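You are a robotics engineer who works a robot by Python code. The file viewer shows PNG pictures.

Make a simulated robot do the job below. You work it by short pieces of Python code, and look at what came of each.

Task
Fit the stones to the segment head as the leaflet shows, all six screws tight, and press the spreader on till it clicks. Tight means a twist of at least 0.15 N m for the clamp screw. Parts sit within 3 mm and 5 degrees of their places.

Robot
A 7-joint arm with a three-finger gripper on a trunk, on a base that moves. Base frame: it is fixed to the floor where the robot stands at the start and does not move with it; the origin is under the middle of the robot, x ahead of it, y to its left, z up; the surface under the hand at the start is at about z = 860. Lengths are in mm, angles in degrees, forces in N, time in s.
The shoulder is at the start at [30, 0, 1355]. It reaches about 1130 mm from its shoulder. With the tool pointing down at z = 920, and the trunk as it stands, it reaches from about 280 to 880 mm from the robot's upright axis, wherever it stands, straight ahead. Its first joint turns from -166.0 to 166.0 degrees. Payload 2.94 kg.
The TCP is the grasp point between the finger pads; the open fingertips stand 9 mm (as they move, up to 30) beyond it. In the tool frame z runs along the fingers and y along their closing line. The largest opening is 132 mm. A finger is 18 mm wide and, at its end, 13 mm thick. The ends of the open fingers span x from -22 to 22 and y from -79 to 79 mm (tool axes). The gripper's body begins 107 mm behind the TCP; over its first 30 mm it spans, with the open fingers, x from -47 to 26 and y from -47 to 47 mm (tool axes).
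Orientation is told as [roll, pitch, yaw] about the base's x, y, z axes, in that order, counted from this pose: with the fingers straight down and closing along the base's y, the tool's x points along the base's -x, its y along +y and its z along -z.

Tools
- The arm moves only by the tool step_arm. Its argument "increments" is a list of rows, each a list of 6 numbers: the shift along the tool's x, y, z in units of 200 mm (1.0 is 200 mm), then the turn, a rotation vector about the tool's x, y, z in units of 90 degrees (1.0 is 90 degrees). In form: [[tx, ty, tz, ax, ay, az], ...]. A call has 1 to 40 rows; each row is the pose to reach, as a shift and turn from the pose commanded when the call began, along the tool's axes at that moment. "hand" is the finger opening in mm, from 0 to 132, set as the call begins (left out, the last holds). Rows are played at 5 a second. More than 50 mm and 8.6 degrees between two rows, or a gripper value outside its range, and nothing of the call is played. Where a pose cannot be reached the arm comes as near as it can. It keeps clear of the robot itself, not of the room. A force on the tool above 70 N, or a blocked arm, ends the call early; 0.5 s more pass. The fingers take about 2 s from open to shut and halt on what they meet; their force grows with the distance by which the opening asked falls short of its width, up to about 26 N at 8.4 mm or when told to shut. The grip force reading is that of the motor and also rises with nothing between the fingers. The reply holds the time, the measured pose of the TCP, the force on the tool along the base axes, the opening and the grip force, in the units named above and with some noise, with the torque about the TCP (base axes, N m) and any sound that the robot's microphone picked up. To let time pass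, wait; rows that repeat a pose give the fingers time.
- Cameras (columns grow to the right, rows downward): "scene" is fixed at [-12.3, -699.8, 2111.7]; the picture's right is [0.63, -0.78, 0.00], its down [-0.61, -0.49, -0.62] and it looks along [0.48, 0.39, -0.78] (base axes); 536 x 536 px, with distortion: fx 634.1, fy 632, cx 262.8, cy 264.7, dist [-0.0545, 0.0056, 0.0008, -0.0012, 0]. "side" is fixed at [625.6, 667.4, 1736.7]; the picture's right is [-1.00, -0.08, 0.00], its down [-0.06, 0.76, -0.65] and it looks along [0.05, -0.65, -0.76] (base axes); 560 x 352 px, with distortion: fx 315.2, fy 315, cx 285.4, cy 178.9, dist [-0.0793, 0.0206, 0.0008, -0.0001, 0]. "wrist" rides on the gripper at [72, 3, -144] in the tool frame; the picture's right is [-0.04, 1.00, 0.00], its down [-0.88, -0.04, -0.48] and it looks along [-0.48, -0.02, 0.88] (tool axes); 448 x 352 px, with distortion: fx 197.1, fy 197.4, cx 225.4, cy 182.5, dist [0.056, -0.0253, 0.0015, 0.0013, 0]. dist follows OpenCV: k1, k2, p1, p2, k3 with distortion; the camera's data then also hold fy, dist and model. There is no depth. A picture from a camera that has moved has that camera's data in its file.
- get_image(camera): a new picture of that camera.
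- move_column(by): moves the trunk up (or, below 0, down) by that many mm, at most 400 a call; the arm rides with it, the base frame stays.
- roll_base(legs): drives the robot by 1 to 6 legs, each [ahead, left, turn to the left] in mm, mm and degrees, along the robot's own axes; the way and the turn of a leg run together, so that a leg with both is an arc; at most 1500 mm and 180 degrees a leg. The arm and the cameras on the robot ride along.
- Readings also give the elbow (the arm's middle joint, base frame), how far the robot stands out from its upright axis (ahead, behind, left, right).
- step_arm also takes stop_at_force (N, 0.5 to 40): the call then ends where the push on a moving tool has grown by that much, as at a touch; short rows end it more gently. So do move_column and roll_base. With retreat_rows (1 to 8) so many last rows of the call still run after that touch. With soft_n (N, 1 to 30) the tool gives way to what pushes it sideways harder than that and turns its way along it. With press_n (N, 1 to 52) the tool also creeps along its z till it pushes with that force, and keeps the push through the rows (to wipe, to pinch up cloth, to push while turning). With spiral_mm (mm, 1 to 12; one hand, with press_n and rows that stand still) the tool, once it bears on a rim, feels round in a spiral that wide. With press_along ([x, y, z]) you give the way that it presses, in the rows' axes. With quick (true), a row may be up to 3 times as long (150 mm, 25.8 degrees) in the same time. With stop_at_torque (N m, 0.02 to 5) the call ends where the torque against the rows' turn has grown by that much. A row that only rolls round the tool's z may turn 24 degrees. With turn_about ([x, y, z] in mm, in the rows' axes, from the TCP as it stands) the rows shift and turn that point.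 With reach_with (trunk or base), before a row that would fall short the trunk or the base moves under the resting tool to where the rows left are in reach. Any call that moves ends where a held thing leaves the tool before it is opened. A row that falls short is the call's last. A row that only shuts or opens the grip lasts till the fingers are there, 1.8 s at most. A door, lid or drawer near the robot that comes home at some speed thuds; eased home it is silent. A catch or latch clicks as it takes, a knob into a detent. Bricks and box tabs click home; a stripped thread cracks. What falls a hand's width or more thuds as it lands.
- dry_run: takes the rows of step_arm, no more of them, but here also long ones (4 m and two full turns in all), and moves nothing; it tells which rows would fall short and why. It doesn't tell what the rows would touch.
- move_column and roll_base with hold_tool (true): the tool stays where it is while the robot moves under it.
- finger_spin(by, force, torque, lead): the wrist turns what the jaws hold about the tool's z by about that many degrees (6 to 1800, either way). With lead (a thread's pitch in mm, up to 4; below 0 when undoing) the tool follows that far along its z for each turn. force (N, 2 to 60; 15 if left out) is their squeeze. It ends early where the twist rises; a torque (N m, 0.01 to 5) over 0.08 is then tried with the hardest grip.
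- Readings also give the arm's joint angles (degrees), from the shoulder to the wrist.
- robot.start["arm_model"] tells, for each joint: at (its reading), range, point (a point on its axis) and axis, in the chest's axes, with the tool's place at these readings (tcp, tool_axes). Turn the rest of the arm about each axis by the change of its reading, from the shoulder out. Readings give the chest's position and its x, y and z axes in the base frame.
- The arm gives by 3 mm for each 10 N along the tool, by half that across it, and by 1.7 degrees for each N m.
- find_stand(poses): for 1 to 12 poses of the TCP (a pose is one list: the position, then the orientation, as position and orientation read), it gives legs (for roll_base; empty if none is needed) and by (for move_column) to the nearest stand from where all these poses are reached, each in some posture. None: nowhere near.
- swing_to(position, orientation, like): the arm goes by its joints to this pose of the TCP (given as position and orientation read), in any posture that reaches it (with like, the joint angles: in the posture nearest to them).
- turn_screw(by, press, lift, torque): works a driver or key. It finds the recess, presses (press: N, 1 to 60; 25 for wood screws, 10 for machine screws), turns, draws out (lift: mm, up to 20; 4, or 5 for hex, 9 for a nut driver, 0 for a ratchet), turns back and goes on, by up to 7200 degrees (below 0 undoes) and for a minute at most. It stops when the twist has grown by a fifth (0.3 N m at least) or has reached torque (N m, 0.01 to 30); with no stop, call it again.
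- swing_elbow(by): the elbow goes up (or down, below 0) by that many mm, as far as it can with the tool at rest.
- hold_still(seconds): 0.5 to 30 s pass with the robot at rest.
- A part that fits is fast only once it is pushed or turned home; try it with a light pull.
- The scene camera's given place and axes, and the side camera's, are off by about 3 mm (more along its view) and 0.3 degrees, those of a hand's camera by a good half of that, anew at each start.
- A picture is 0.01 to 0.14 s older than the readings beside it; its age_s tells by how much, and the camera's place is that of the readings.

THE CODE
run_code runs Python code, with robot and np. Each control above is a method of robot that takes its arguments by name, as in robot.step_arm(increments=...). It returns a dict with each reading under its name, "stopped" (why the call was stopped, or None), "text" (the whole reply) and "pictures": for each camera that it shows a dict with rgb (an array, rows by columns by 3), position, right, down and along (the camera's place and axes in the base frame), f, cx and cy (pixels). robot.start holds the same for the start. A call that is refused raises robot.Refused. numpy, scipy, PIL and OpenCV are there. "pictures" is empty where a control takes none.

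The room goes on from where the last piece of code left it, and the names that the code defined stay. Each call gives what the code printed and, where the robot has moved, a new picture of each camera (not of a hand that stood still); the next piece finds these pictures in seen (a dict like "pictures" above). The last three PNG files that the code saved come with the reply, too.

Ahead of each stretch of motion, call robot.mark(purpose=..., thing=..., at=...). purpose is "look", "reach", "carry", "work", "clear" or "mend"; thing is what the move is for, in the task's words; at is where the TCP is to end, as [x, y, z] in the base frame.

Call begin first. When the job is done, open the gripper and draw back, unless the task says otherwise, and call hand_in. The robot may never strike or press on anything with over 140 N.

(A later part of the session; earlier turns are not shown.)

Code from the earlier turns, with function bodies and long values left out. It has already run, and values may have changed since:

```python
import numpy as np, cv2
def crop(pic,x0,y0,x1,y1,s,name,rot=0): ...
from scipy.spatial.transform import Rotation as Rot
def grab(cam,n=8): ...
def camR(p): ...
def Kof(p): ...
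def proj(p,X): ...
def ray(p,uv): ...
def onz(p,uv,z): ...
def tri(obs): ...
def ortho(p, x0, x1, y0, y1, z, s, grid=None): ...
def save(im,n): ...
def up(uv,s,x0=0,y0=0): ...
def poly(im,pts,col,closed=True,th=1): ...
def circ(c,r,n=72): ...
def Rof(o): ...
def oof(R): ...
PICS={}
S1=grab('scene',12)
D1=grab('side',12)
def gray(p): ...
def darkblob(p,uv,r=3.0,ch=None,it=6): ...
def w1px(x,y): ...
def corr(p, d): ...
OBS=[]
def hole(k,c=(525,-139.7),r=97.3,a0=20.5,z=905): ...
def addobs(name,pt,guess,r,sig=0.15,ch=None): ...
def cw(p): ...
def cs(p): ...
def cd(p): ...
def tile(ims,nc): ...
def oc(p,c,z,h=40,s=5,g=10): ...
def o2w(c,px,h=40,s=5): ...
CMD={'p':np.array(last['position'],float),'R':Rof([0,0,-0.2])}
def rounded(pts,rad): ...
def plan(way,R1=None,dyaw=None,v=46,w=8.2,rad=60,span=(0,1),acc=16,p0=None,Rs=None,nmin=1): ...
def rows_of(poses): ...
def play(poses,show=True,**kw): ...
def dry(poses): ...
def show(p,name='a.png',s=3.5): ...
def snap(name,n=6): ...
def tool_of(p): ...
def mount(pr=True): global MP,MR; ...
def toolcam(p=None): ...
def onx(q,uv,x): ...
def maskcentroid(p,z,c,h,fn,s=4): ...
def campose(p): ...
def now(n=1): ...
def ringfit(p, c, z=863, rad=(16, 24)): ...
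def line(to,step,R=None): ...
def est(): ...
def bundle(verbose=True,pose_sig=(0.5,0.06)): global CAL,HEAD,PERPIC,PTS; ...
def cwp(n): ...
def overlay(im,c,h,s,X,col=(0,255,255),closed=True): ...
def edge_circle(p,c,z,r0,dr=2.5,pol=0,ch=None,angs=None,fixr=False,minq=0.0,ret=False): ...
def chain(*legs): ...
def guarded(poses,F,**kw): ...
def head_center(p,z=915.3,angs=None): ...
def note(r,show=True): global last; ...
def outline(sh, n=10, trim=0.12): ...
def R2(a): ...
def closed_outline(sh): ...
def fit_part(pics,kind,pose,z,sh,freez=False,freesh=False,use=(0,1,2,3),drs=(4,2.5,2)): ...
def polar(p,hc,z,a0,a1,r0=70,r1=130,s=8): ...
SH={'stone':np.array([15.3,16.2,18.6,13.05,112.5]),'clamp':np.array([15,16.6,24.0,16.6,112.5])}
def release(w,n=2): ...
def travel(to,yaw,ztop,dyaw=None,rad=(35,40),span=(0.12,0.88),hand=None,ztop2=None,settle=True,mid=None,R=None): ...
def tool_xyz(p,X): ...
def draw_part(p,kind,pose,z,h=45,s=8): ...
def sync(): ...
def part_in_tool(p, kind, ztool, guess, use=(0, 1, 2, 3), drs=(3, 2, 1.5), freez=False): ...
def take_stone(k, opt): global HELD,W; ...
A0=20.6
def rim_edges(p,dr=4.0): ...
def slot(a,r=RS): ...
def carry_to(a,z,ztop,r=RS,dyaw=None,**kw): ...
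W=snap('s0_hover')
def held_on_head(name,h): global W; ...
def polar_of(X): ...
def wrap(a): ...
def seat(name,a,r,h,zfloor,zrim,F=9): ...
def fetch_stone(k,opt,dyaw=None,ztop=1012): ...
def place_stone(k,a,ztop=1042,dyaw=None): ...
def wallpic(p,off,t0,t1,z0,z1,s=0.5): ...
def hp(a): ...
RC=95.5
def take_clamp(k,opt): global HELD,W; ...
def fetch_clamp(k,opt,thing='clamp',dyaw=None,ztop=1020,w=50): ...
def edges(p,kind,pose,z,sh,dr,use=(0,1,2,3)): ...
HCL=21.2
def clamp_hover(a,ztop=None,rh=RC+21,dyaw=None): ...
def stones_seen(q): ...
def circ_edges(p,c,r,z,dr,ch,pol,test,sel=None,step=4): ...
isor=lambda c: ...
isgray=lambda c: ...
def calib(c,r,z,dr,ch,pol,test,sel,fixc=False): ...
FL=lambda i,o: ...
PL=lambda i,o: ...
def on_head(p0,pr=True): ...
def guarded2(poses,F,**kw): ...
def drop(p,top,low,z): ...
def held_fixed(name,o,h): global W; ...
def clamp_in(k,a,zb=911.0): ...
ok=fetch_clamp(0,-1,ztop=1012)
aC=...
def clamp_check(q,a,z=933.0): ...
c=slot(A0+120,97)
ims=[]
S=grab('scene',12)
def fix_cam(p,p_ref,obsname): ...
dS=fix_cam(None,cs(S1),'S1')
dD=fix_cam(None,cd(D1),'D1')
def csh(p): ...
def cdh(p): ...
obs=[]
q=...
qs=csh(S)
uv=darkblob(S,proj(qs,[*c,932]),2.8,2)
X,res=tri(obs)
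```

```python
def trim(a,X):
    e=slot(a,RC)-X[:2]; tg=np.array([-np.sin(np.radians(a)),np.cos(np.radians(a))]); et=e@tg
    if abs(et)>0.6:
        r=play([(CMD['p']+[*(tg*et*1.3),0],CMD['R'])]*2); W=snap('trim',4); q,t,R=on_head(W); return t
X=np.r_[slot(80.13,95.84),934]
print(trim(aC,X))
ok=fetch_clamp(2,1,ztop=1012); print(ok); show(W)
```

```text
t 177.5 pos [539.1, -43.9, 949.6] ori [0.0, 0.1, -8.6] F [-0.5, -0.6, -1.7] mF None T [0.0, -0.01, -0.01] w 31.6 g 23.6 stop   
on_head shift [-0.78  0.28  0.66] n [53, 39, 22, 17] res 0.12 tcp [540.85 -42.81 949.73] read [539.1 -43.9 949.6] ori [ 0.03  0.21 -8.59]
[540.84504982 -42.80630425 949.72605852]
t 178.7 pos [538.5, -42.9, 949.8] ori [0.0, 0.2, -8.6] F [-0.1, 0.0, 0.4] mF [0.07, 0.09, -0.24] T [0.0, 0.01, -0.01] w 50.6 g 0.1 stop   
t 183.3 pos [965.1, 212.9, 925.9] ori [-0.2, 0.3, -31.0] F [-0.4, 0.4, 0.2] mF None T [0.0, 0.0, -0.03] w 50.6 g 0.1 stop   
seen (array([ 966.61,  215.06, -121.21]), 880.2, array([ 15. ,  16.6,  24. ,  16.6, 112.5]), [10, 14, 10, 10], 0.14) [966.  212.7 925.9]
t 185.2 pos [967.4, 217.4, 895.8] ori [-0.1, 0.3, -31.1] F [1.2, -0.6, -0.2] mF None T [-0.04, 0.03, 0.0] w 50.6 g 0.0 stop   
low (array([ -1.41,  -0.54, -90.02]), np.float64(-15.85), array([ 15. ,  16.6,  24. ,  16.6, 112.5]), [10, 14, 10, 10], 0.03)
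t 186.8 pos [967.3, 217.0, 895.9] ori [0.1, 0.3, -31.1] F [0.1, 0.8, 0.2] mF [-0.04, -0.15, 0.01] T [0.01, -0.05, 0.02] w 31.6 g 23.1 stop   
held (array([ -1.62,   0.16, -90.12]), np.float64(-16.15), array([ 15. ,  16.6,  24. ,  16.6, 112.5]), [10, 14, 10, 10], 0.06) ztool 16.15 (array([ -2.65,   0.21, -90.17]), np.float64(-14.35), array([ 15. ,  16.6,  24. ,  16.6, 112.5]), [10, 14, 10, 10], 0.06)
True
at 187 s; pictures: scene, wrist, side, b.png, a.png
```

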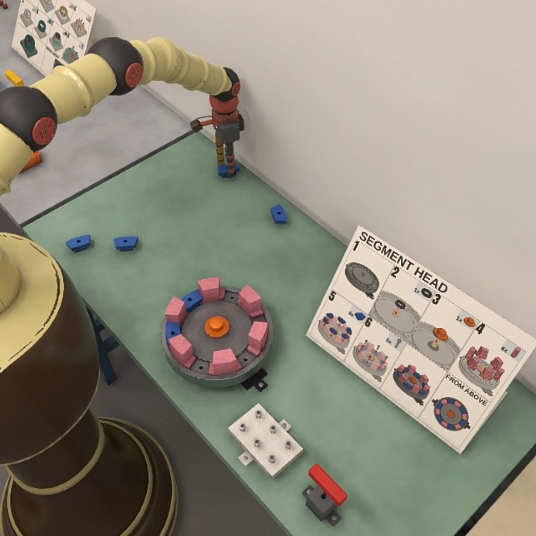

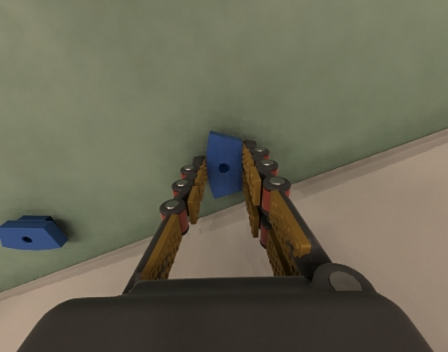

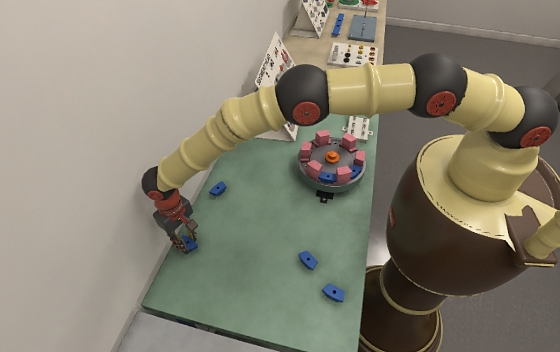

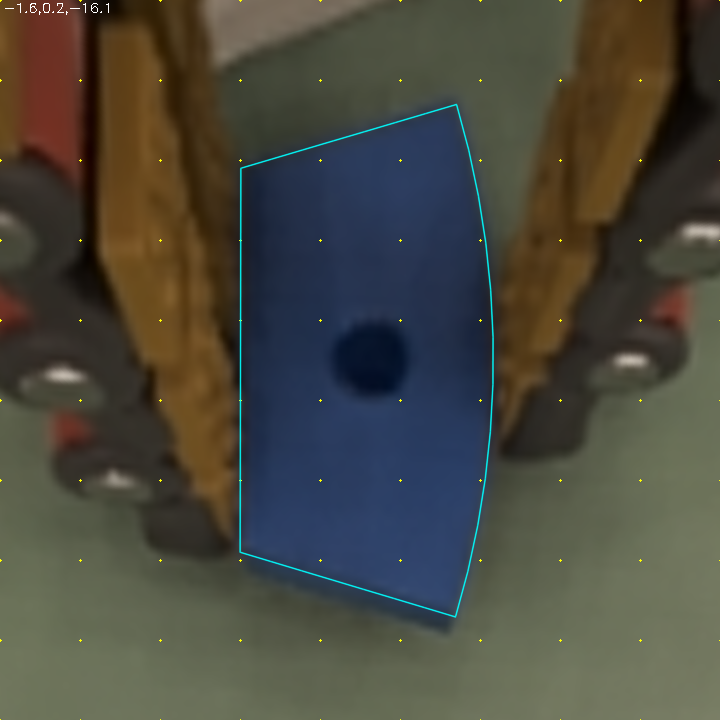

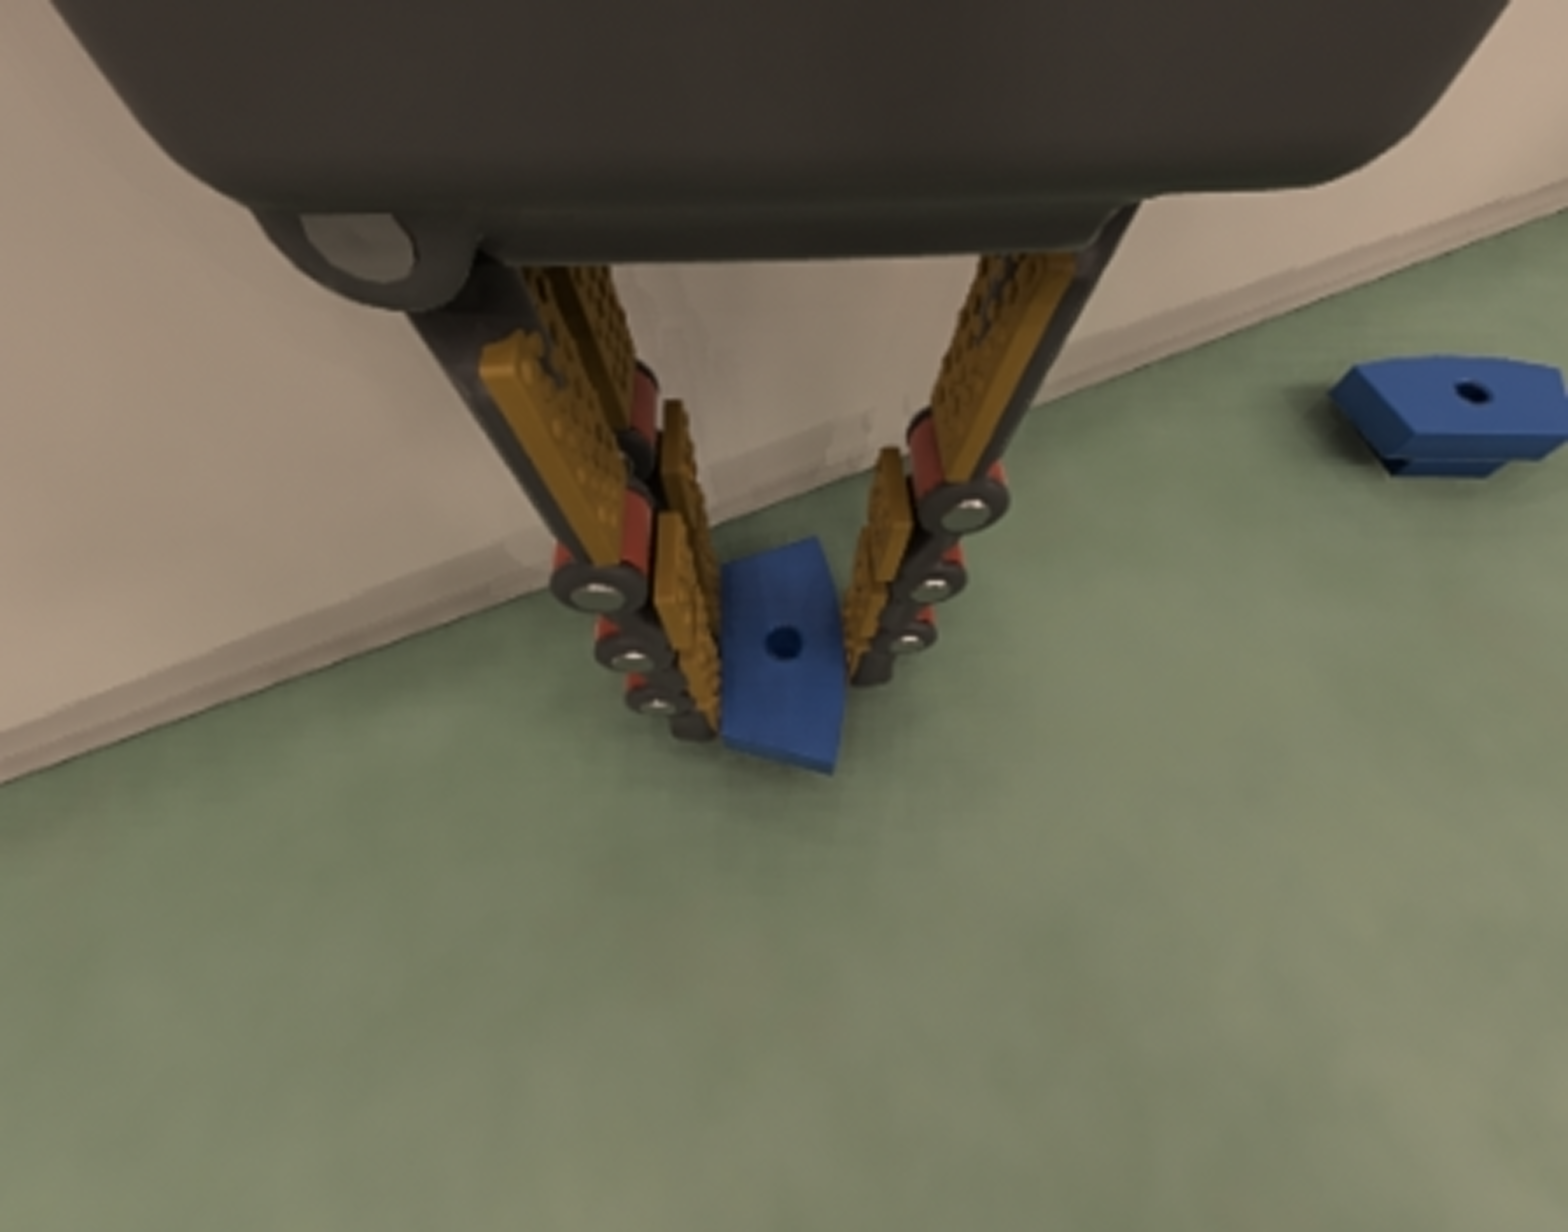

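```python
aC=A0-180
hp0=HELD['pose'].copy(); HELD['pose']=np.array([0,hp0[1],hp0[2]])
clamp_hover(aC,ztop=1016,rh=RC+27)
HELD['pose']=hp0
X,ph,o=held_on_head('c2_hover',HCL); print(X.round(2),np.round(polar_of(X),2),round(ph,2)); show(W)
stones_seen(on_head(W,False)[0])
```

```text
t 192.1 pos [407.3, -182.3, 959.3] ori [-0.2, 0.1, -69.2] F [0.5, 0.6, -2.6] mF None T [0.01, -0.05, 0.01] w 31.6 g 23.1 stop   
on_head shift [-1.57  0.78 -1.01] n [26, 31, 30, 21] res 0.2 tcp [ 407.09 -182.42  959.78] read [ 407.3 -182.3  959.3] ori [-1.200e-01  3.000e-02 -6.926e+01]
in tool (array([ -1.47,   0.1 , -90.23]), np.float64(-16.38), array([ 15. ,  16.6,  24. ,  16.6, 112.5]), [10, 14, 10, 10], 0.07)
[ 406.58 -181.02  922.2 ] [ 124.68 -159.89] -159.49
  stone 170.6 [ 95.88 170.31] 170.4 ([10, 14, 10, 10], 0.06)
  stone -69.4 [ 97.18 -69.07] -69.3 ([10, 6, 10, 6], 0.16)
at 192 s; pictures: scene, wrist, side, a.png
```

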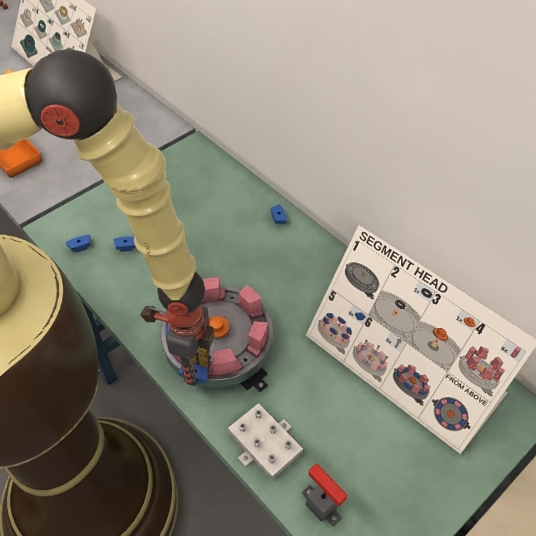

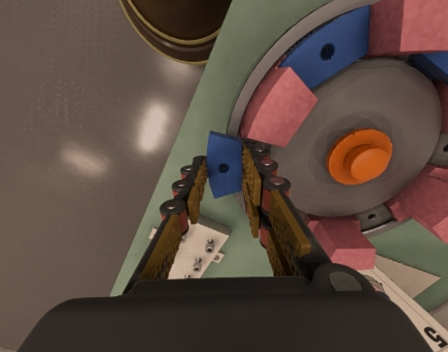

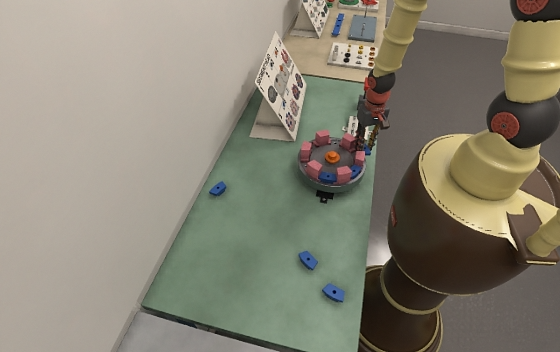

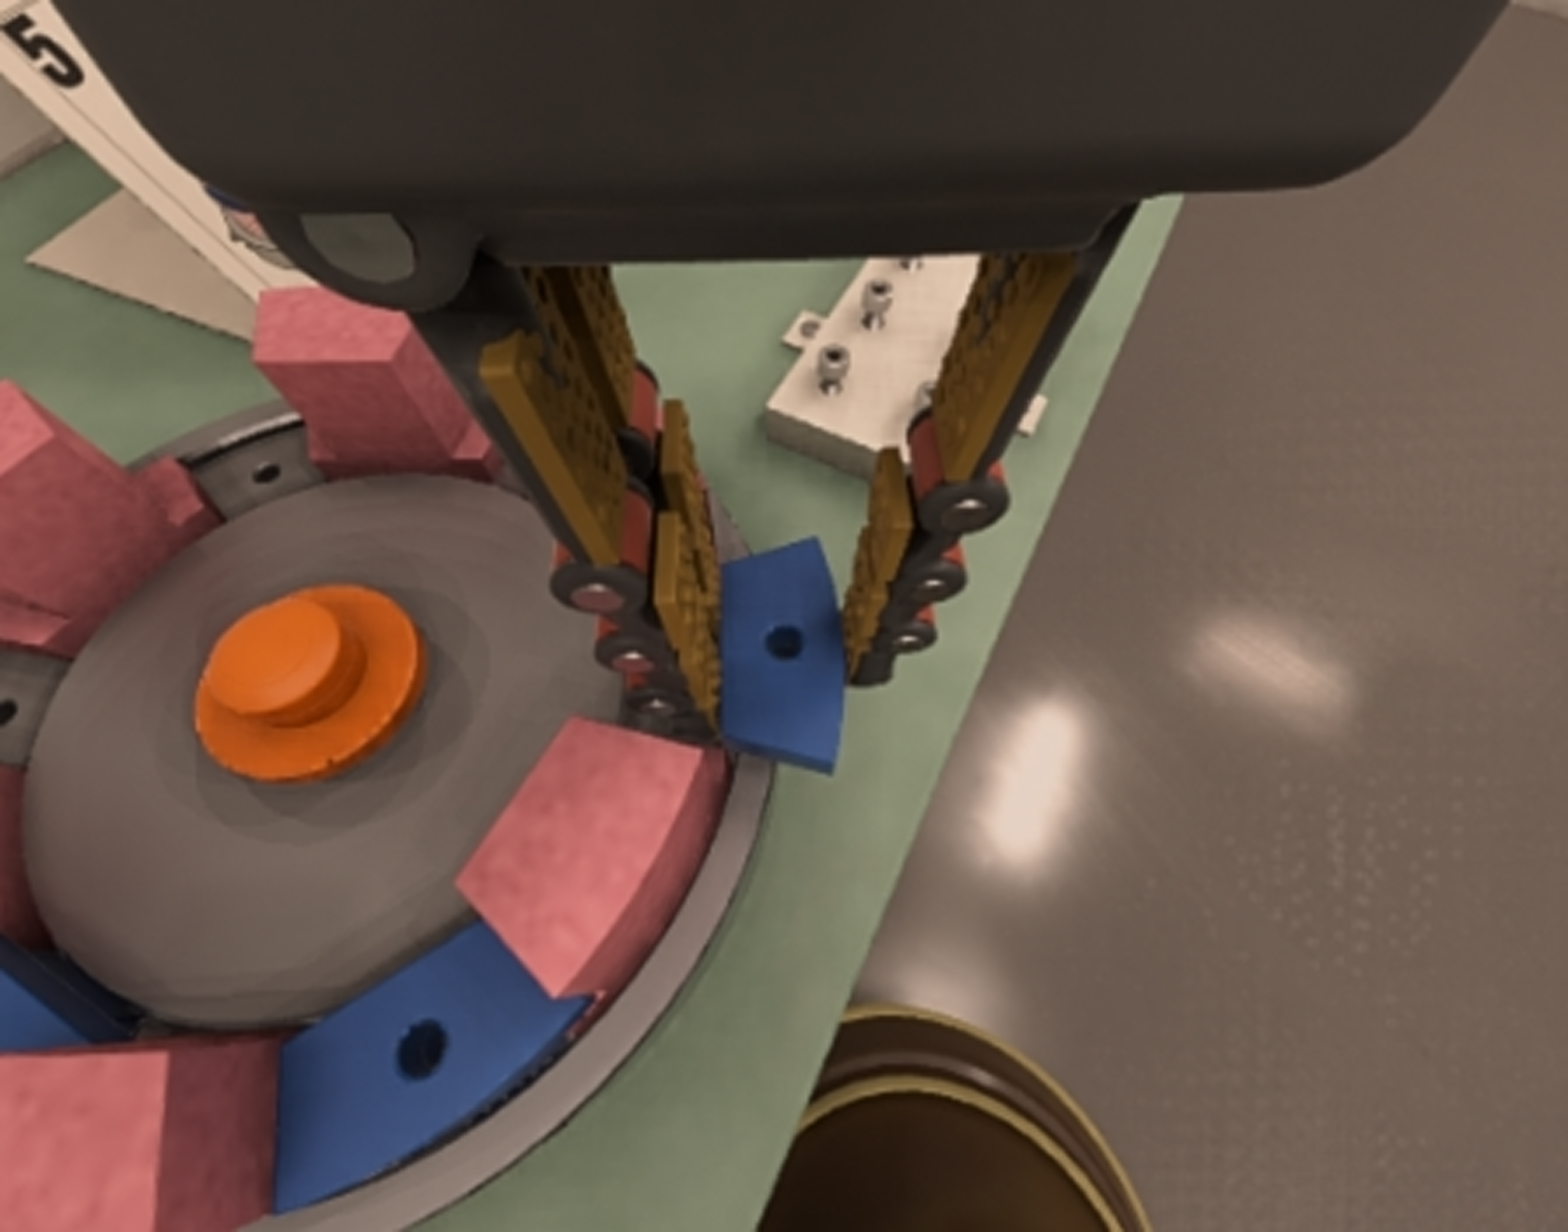

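```python
def clamp_in(k,a,zb=911.0,bias=0.0):
    X,ph,o=held_on_head(f'c{k}_hover',HCL); tg=np.array([-np.sin(np.radians(a)),np.cos(np.radians(a))])
    d=slot(a,RC+2.2)+tg*bias*0.5-X[:2]; dy=wrap(a-ph); print('foot',X.round(2),np.round(polar_of(X),2),'dyaw',round(dy,2))
    assert np.linalg.norm(d)<34 and abs(dy)<4 and o[4]<0.25 and min(o[3])>2
    Rg=Rot.from_euler('z',dy,degrees=True).as_matrix()@CMD['R']; c=CMD['p']; z=c[2]+922.8-X[2]
    m=slot(a,polar_of(X)[0]-7)+tg*bias-X[:2]
    ps=plan([[*(c[:2]+m),z],[*(c[:2]+d),z]],Rg,v=4.8,acc=2.5,rad=4,span=(0,0.4)); 
    r=guarded2(ps,6)
    X,ph=held_fixed(f'c{k}_mid',o,HCL); d=slot(a,RC)-X[:2]; dy=wrap(a-ph); print('foot',X.round(2),np.round(polar_of(X),2),'dyaw',round(dy,2))
    if r['stopped'] or np.linalg.norm(d)>5: return None
    x,y=CMD['p'][:2]+d; z0=CMD['p'][2]-X[2]; Rg=Rot.from_euler('z',dy*0.7,degrees=True).as_matrix()@CMD['R']
    ps=[(p,Rg) for p,_ in chain(([x,y,z0+920],2.2),([x,y,z0+zb-4.5],1.7))]
    r=guarded(ps,10)
    X,ph=held_fixed(f'c{k}_seat',o,0); print('RESULT top',X.round(2),np.round(polar_of(X),2),round(ph,2),a); crop(W,145,85,305,215,8,'a.png',2)
    return X
X=clamp_in(2,aC,bias=-1.2); show(W,'c.png')
```

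```text
on_head shift [-1.57  0.78 -1.01] n [26, 31, 30, 21] res 0.2 tcp [ 407.09 -182.42  959.78] read [ 407.3 -182.3  959.3] ori [-1.200e-01  3.000e-02 -6.926e+01]
in tool (array([ -1.47,   0.1 , -90.23]), np.float64(-16.38), array([ 15. ,  16.6,  24. ,  16.6, 112.5]), [10, 14, 10, 10], 0.07)
foot [ 406.58 -181.02  922.2 ] [ 124.68 -159.89] dyaw 0.09
t 194.2 pos [431.0, -172.8, 961.1] ori [-0.2, 0.1, -69.3] F [-0.7, -1.1, -1.4] mF None T [0.0, 0.01, 0.02] w 31.6 g 23.0 stop   
on_head shift [-1.01  0.74  0.56] n [75, 39, 32, 16] res 0.17 tcp [ 433.61 -172.48  960.67] read [ 431.  -172.8  961.1] ori [-1.000e-02  1.000e-01 -6.921e+01]
  hole [  98.13 -160.05]
foot [ 433.15 -171.01  923.09] [  96.28 -160.04] dyaw 0.04
t 196.7 pos [434.0, -173.3, 950.4] ori [-0.2, 0.1, -69.2] F [-0.3, -0.3, -1.4] mF None T [0.0, -0.07, 0.01] w 31.6 g 23.8 stop stopped in row 10: the force on the tool changed by as much   
on_head shift [-0.65  0.83 -0.12] n [64, 40, 26, 9] res 0.16 tcp [ 434.96 -173.67  949.45] read [ 434.  -173.3  950.4] ori [-5.000e-02  4.000e-02 -6.926e+01]
  hole [  97.37 -159.22]
RESULT top [ 434.52 -172.26  933.07] [  95.44 -159.06] -159.49 -159.4
at 197 s; pictures: scene, wrist, side, a.png, c.png
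```

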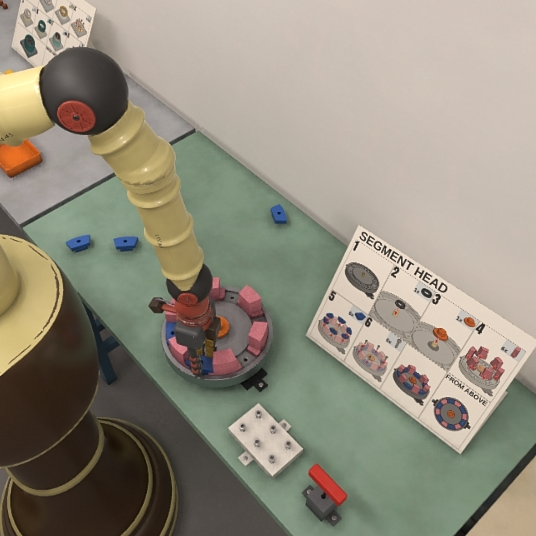

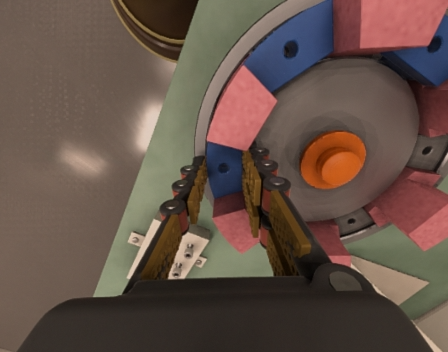

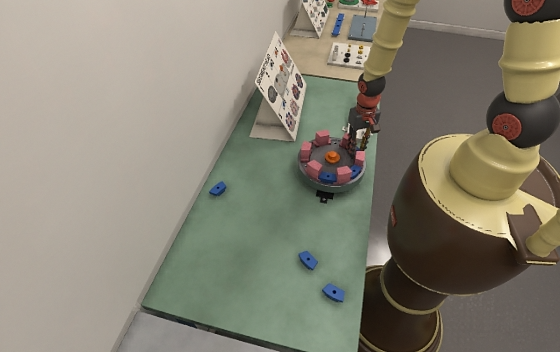

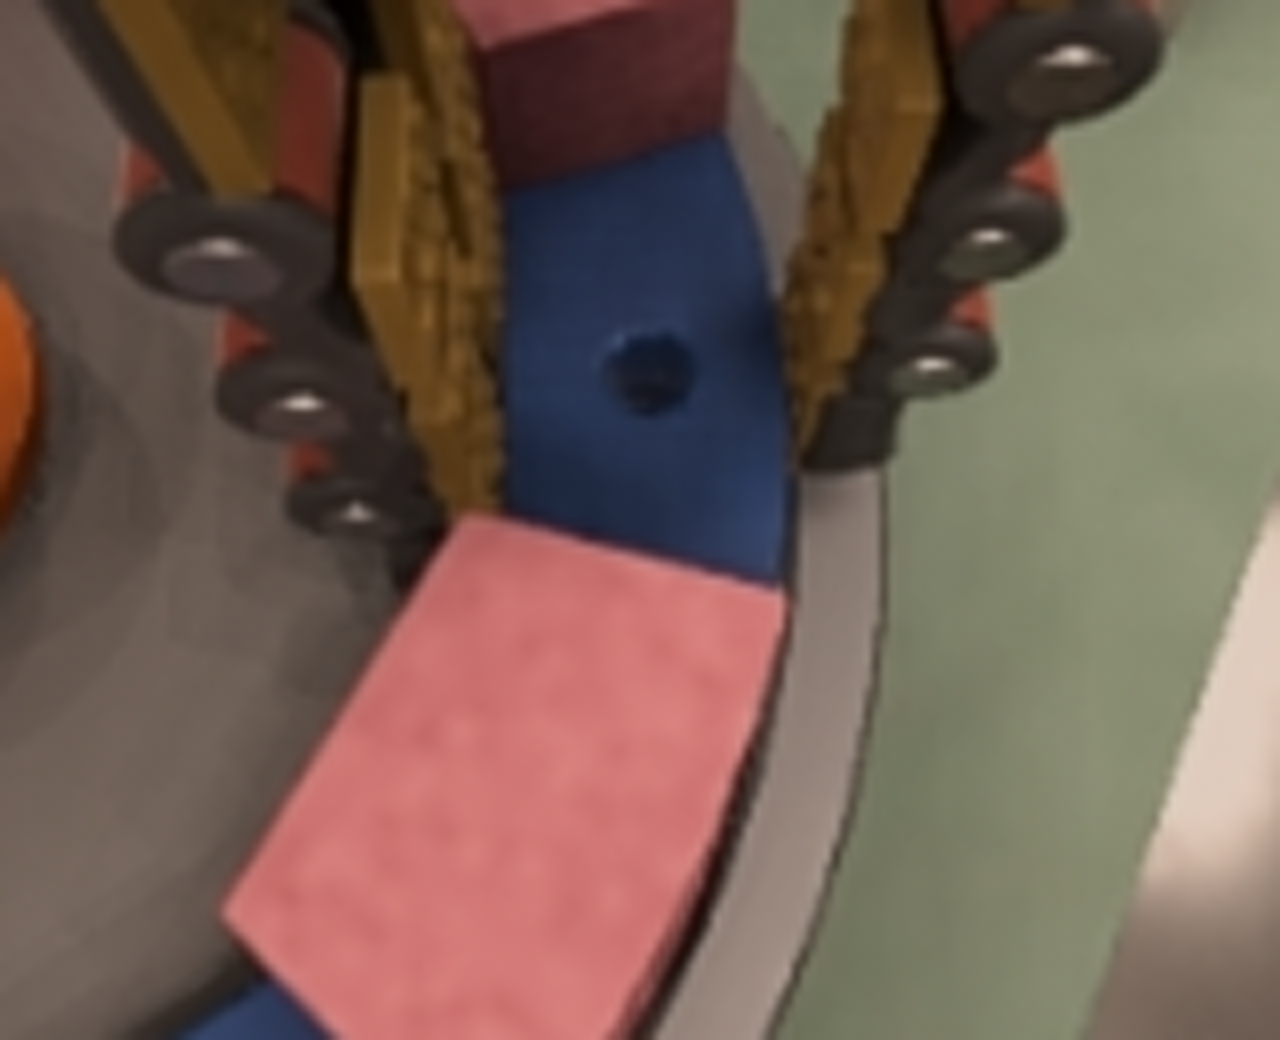

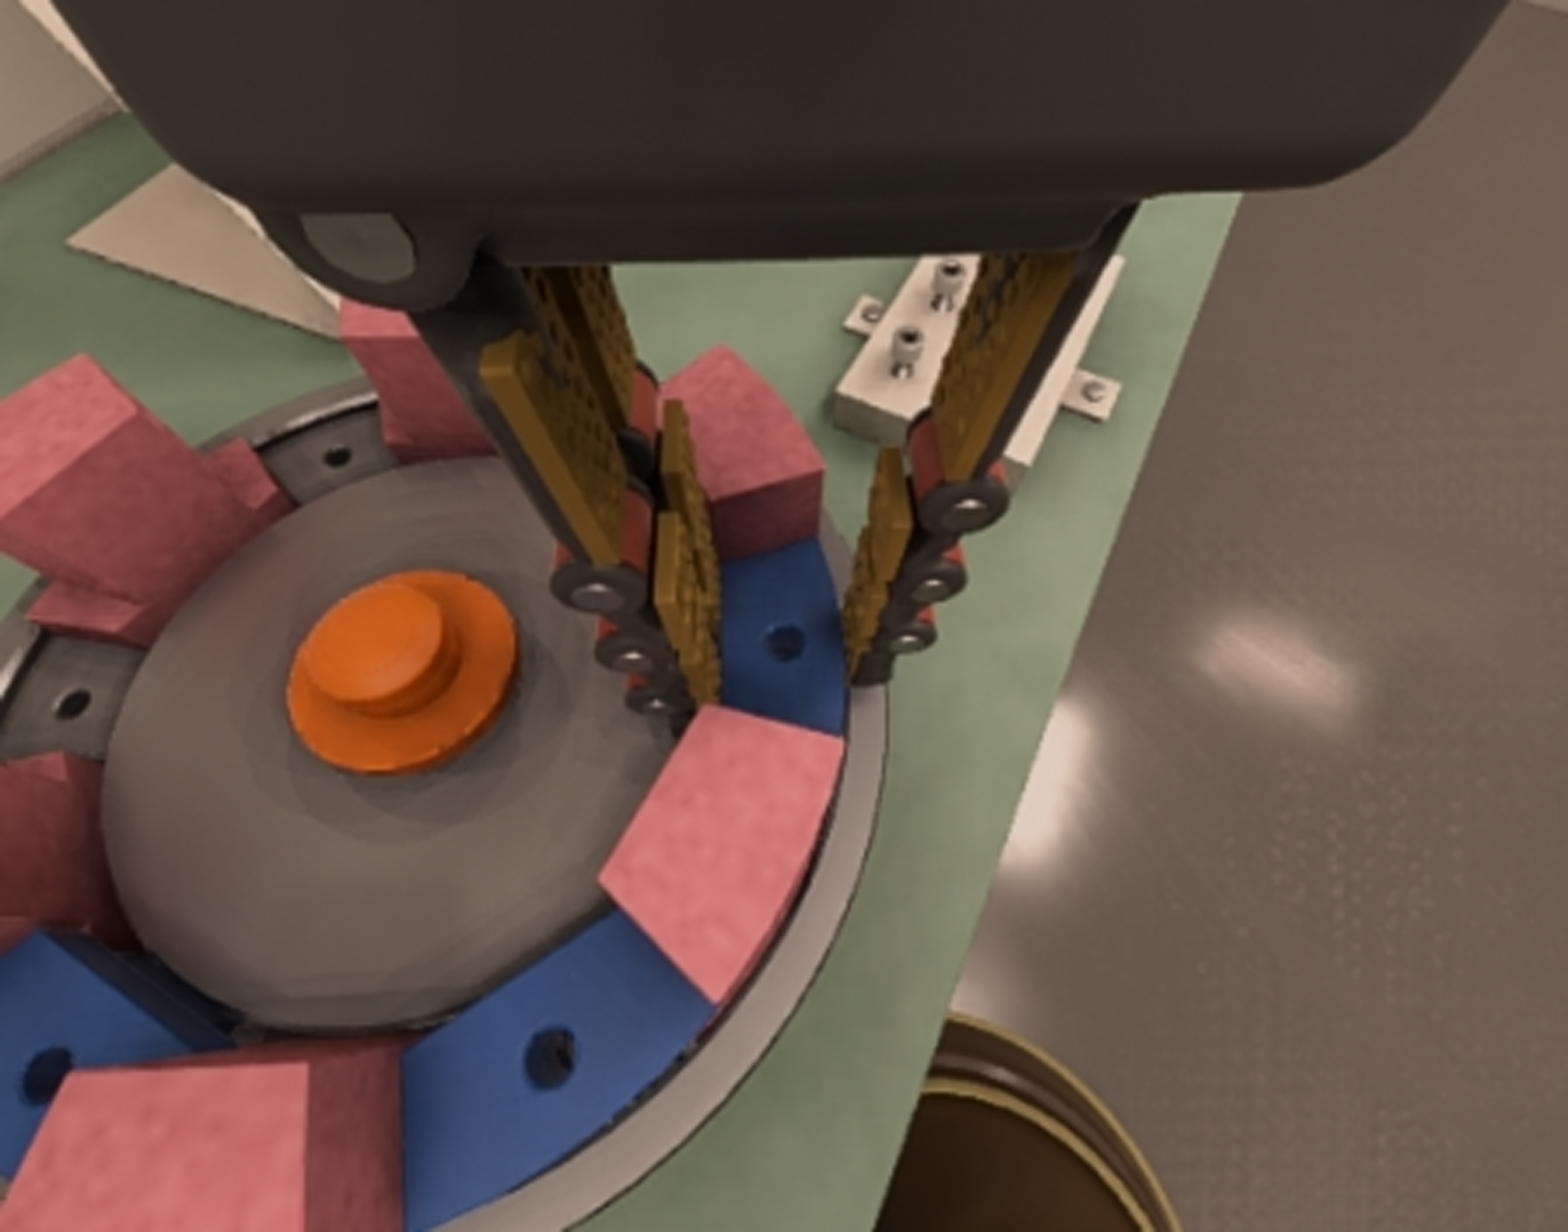

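```python
ok=fetch_clamp(5,-1,ztop=1012); print(ok)
if ok:
    aC=A0; clamp_hover(aC,ztop=1014); X=clamp_in(5,aC)
```

```text
t 197.9 pos [434.3, -173.2, 950.4] ori [-0.2, 0.1, -69.2] F [0.9, 0.1, 0.6] mF [-0.18, -0.18, -1.04] T [0.03, -0.03, -0.01] w 50.4 g 0.0 stop   
t 202.5 pos [515.4, 334.5, 926.2] ori [-0.1, 0.2, -27.3] F [0.4, -0.2, -0.7] mF None T [0.02, 0.02, 0.0] w 50.4 g 0.1 stop   
seen (array([518.92, 333.12,  63.1 ]), 880.2, array([ 15. ,  16.6,  24. ,  16.6, 112.5]), [10, 14, 10, 10], 0.16) [517.3 334.3 926.9]
t 204.5 pos [517.9, 335.5, 894.1] ori [-0.2, 0.2, -26.8] F [0.4, -0.4, 0.2] mF None T [0.0, 0.01, 0.04] w 50.4 g 0.1 stop   
low (array([-0.91, -1.13, 90.12]), np.float64(-14.48), array([ 15. ,  16.6,  24. ,  16.6, 112.5]), [10, 14, 10, 10], 0.04)
t 206.1 pos [517.4, 335.4, 893.9] ori [0.1, -0.1, -26.8] F [0.2, -1.1, -0.4] mF [0.05, -0.09, 0.05] T [-0.01, 0.02, 0.02] w 31.6 g 22.5 stop   
held (array([-0.57, -1.36, 89.75]), np.float64(-14.32), array([ 15. ,  16.6,  24. ,  16.6, 112.5]), [10, 14, 10, 10], 0.07) ztool 14.32 (array([-0.72, -1.37, 89.75]), np.float64(-14.03), array([ 15. ,  16.6,  24. ,  16.6, 112.5]), [10, 14, 10, 10], 0.05)
True
t 210.3 pos [633.7, -96.4, 959.5] ori [-0.2, 0.1, -69.3] F [0.3, 0.2, -1.7] mF None T [-0.01, -0.02, 0.02] w 31.6 g 22.7 stop   
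on_head shift [ 0.16 -0.18 -0.39] n [15, 14, 11, 39] res 0.19 tcp [635.13 -97.41 960.22] read [633.7 -96.4 959.5] ori [-7.000e-02 -6.000e-02 -6.916e+01]
in tool (array([-0.8 , -1.35, 89.82]), np.float64(-13.67), array([ 15. ,  16.6,  24. ,  16.6, 112.5]), [10, 14, 10, 10], 0.08)
foot [633.55 -97.19 925.35] [117.29  20.44] dyaw -0.06
t 212.0 pos [615.3, -103.6, 957.5] ori [-0.1, 0.1, -69.1] F [0.5, -0.5, -2.4] mF None T [0.0, -0.01, 0.03] w 31.6 g 23.3 stop   
on_head shift [0.92 1.19 0.08] n [20, 29, 13, 33] res 0.14 tcp [ 618.06 -103.17  957.02] read [ 615.3 -103.6  957.5] ori [ -0.     0.07 -69.15]
  hole [99.85 20.85]
foot [ 616.49 -102.86  922.15] [99.32 20.81] dyaw -0.07
t 214.4 pos [613.0, -105.3, 947.4] ori [-0.1, 0.2, -69.3] F [2.5, 2.3, -0.6] mF None T [0.06, -0.07, 0.0] w 31.6 g 23.1 stop stopped in row 9: the force on the tool changed by as much a  
on_head shift [ 0.87  0.9  -0.16] n [18, 30, 10, 34] res 0.19 tcp [ 614.55 -104.6   948.07] read [ 613.  -105.3  947.4] ori [ 9.000e-02 -1.000e-02 -6.927e+01]
  hole [95.93 20.82]
RESULT top [ 613.02 -104.32  934.4 ] [95.56 20.73] 20.55 20.6
at 214 s; pictures: scene, wrist, side, b.png, a.png
```

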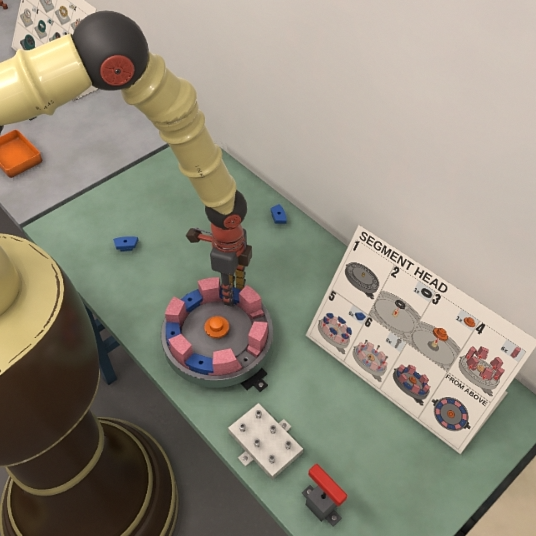

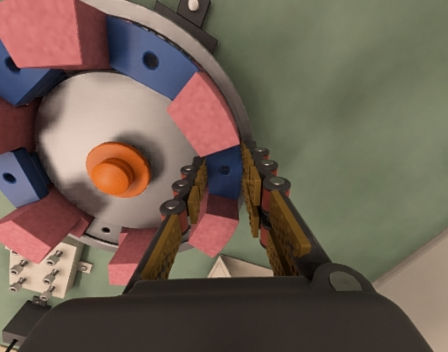

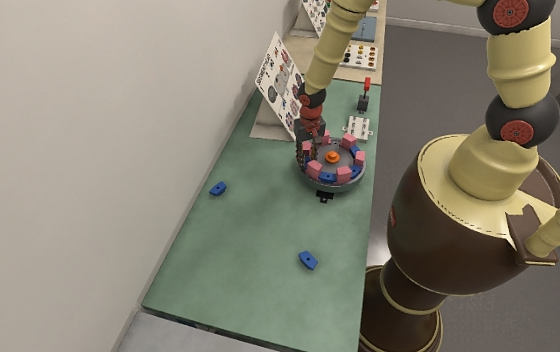

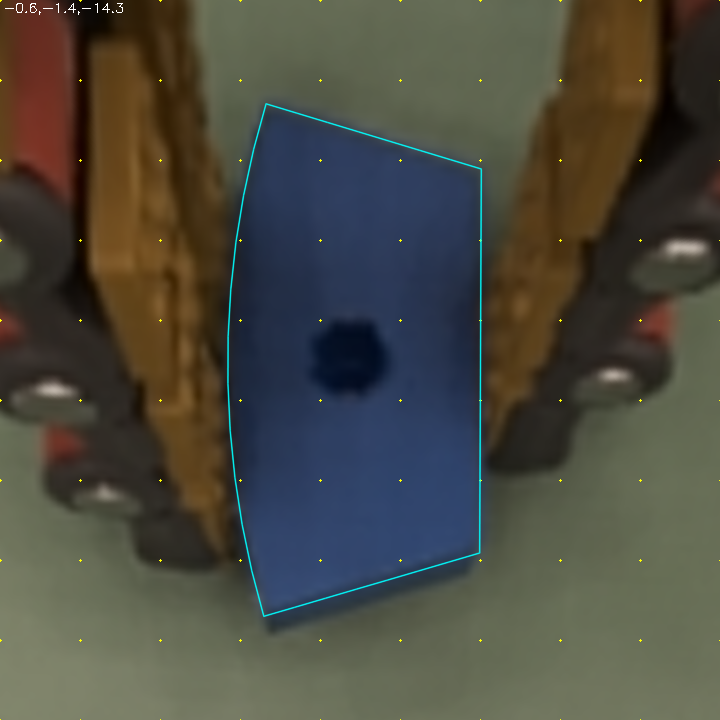

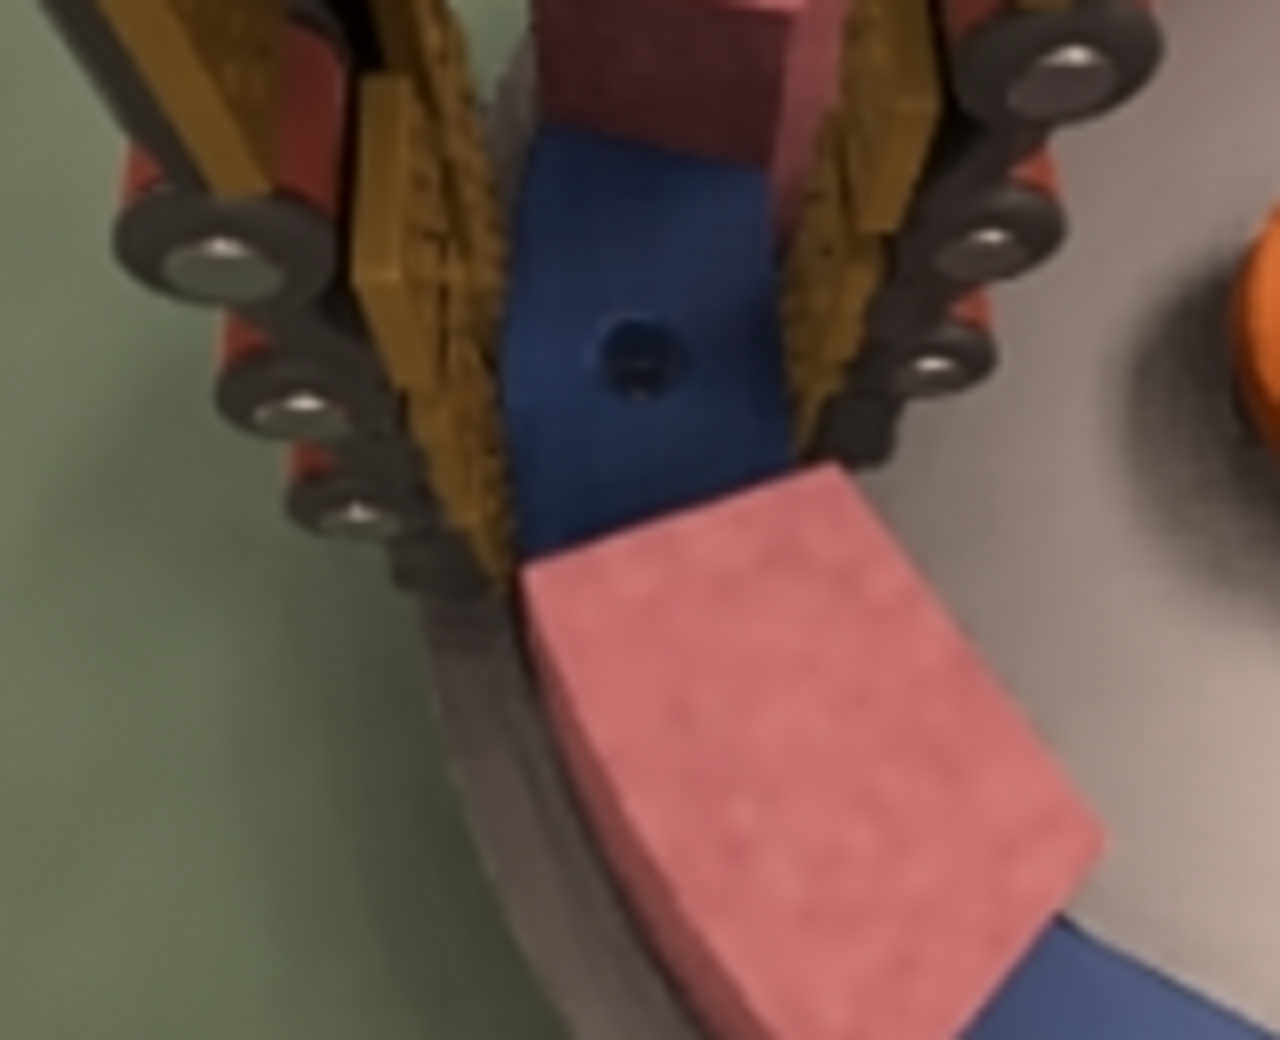

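```python
ok=fetch_clamp(4,-1,ztop=1012); print(ok)
if ok:
    aC=A0-60; clamp_hover(aC,ztop=1016); X=clamp_in(4,aC); show(W,'c.png')
```

```text
t 215.6 pos [611.5, -105.9, 947.2] ori [-0.1, 0.2, -69.3] F [-0.1, -0.1, 0.5] mF [1.11, 0.59, -0.44] T [0.0, 0.02, -0.01] w 50.8 g 0.0 stop   
t 219.5 pos [591.9, 241.0, 926.5] ori [-0.1, 0.1, -44.9] F [0.1, 0.4, -0.4] mF None T [0.03, 0.0, 0.01] w 50.8 g 0.1 stop   
seen (array([594.07, 239.8 ,  44.4 ]), 880.2, array([ 15. ,  16.6,  24. ,  16.6, 112.5]), [10, 14, 10, 10], 0.13) [593.2 240.7 926.7]
t 221.5 pos [593.6, 240.6, 895.7] ori [-0.2, 0.1, -45.5] F [0.3, -0.9, 0.0] mF None T [-0.02, -0.01, 0.01] w 50.8 g 0.1 stop   
low (array([-1.  , -1.3 , 89.57]), np.float64(-15.27), array([ 15. ,  16.6,  24. ,  16.6, 112.5]), [10, 14, 10, 10], 0.04)
t 223.1 pos [592.2, 240.1, 895.6] ori [-0.3, 0.1, -45.9] F [-0.3, 0.7, 0.9] mF [0.08, 0.01, 0.19] T [0.02, -0.02, -0.03] w 31.8 g 23.4 stop   
held (array([-1.3 , -1.49, 89.96]), np.float64(-15.49), array([ 15. ,  16.6,  24. ,  16.6, 112.5]), [10, 14, 10, 10], 0.06) ztool 15.49 (array([-1.97, -1.47, 89.95]), np.float64(-14.23), array([ 15. ,  16.6,  24. ,  16.6, 112.5]), [10, 14, 10, 10], 0.04)
True
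t 227.5 pos [615.5, -212.4, 958.5] ori [-0.1, 0.1, -129.3] F [0.3, 0.4, -2.1] mF None T [0.0, 0.01, 0.0] w 31.8 g 23.3 stop   
on_head shift [0.12 0.56 0.54] n [20, 42, 17, 40] res 0.14 tcp [ 617.64 -214.07  960.36] read [ 615.5 -212.4  958.5] ori [-4.0000e-02  1.0000e-02 -1.2936e+02]
in tool (array([-1.33, -1.42, 90.01]), np.float64(-14.73), array([ 15. ,  16.6,  24. ,  16.6, 112.5]), [10, 14, 10, 10], 0.14)
foot [ 617.37 -212.12  924.43] [119.39 -38.28] dyaw -0.05
t 229.2 pos [597.6, -201.6, 956.3] ori [-0.1, 0.1, -129.4] F [-0.8, -1.0, -1.5] mF None T [-0.04, 0.02, 0.0] w 31.8 g 23.6 stop   
on_head shift [0.23 0.72 1.06] n [26, 41, 15, 42] res 0.15 tcp [ 598.91 -201.95  957.44] read [ 597.6 -201.6  956.3] ori [ 2.0000e-02  4.0000e-02 -1.2937e+02]
  hole [ 98.   -39.64]
foot [ 598.68 -200.01  921.51] [ 97.24 -39.51] dyaw -0.04
t 231.7 pos [596.1, -200.2, 947.8] ori [-0.1, 0.1, -129.4] F [0.5, -0.4, -0.5] mF None T [0.03, 0.03, 0.03] w 31.8 g 23.3 stop stopped in row 10: the force on the tool changed by as much   
on_head shift [-0.16  0.04  0.88] n [27, 47, 11, 40] res 0.19 tcp [ 598.48 -201.38  949.01] read [ 596.1 -200.2  947.8] ori [-1.2000e-01  1.6000e-01 -1.2934e+02]
  hole [ 97.09 -39.62]
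RESULT top [ 598.23 -199.39  934.28] [ 96.5  -39.39] -39.33 -39.4
at 232 s; pictures: scene, wrist, side, b.png, a.png, c.png
```

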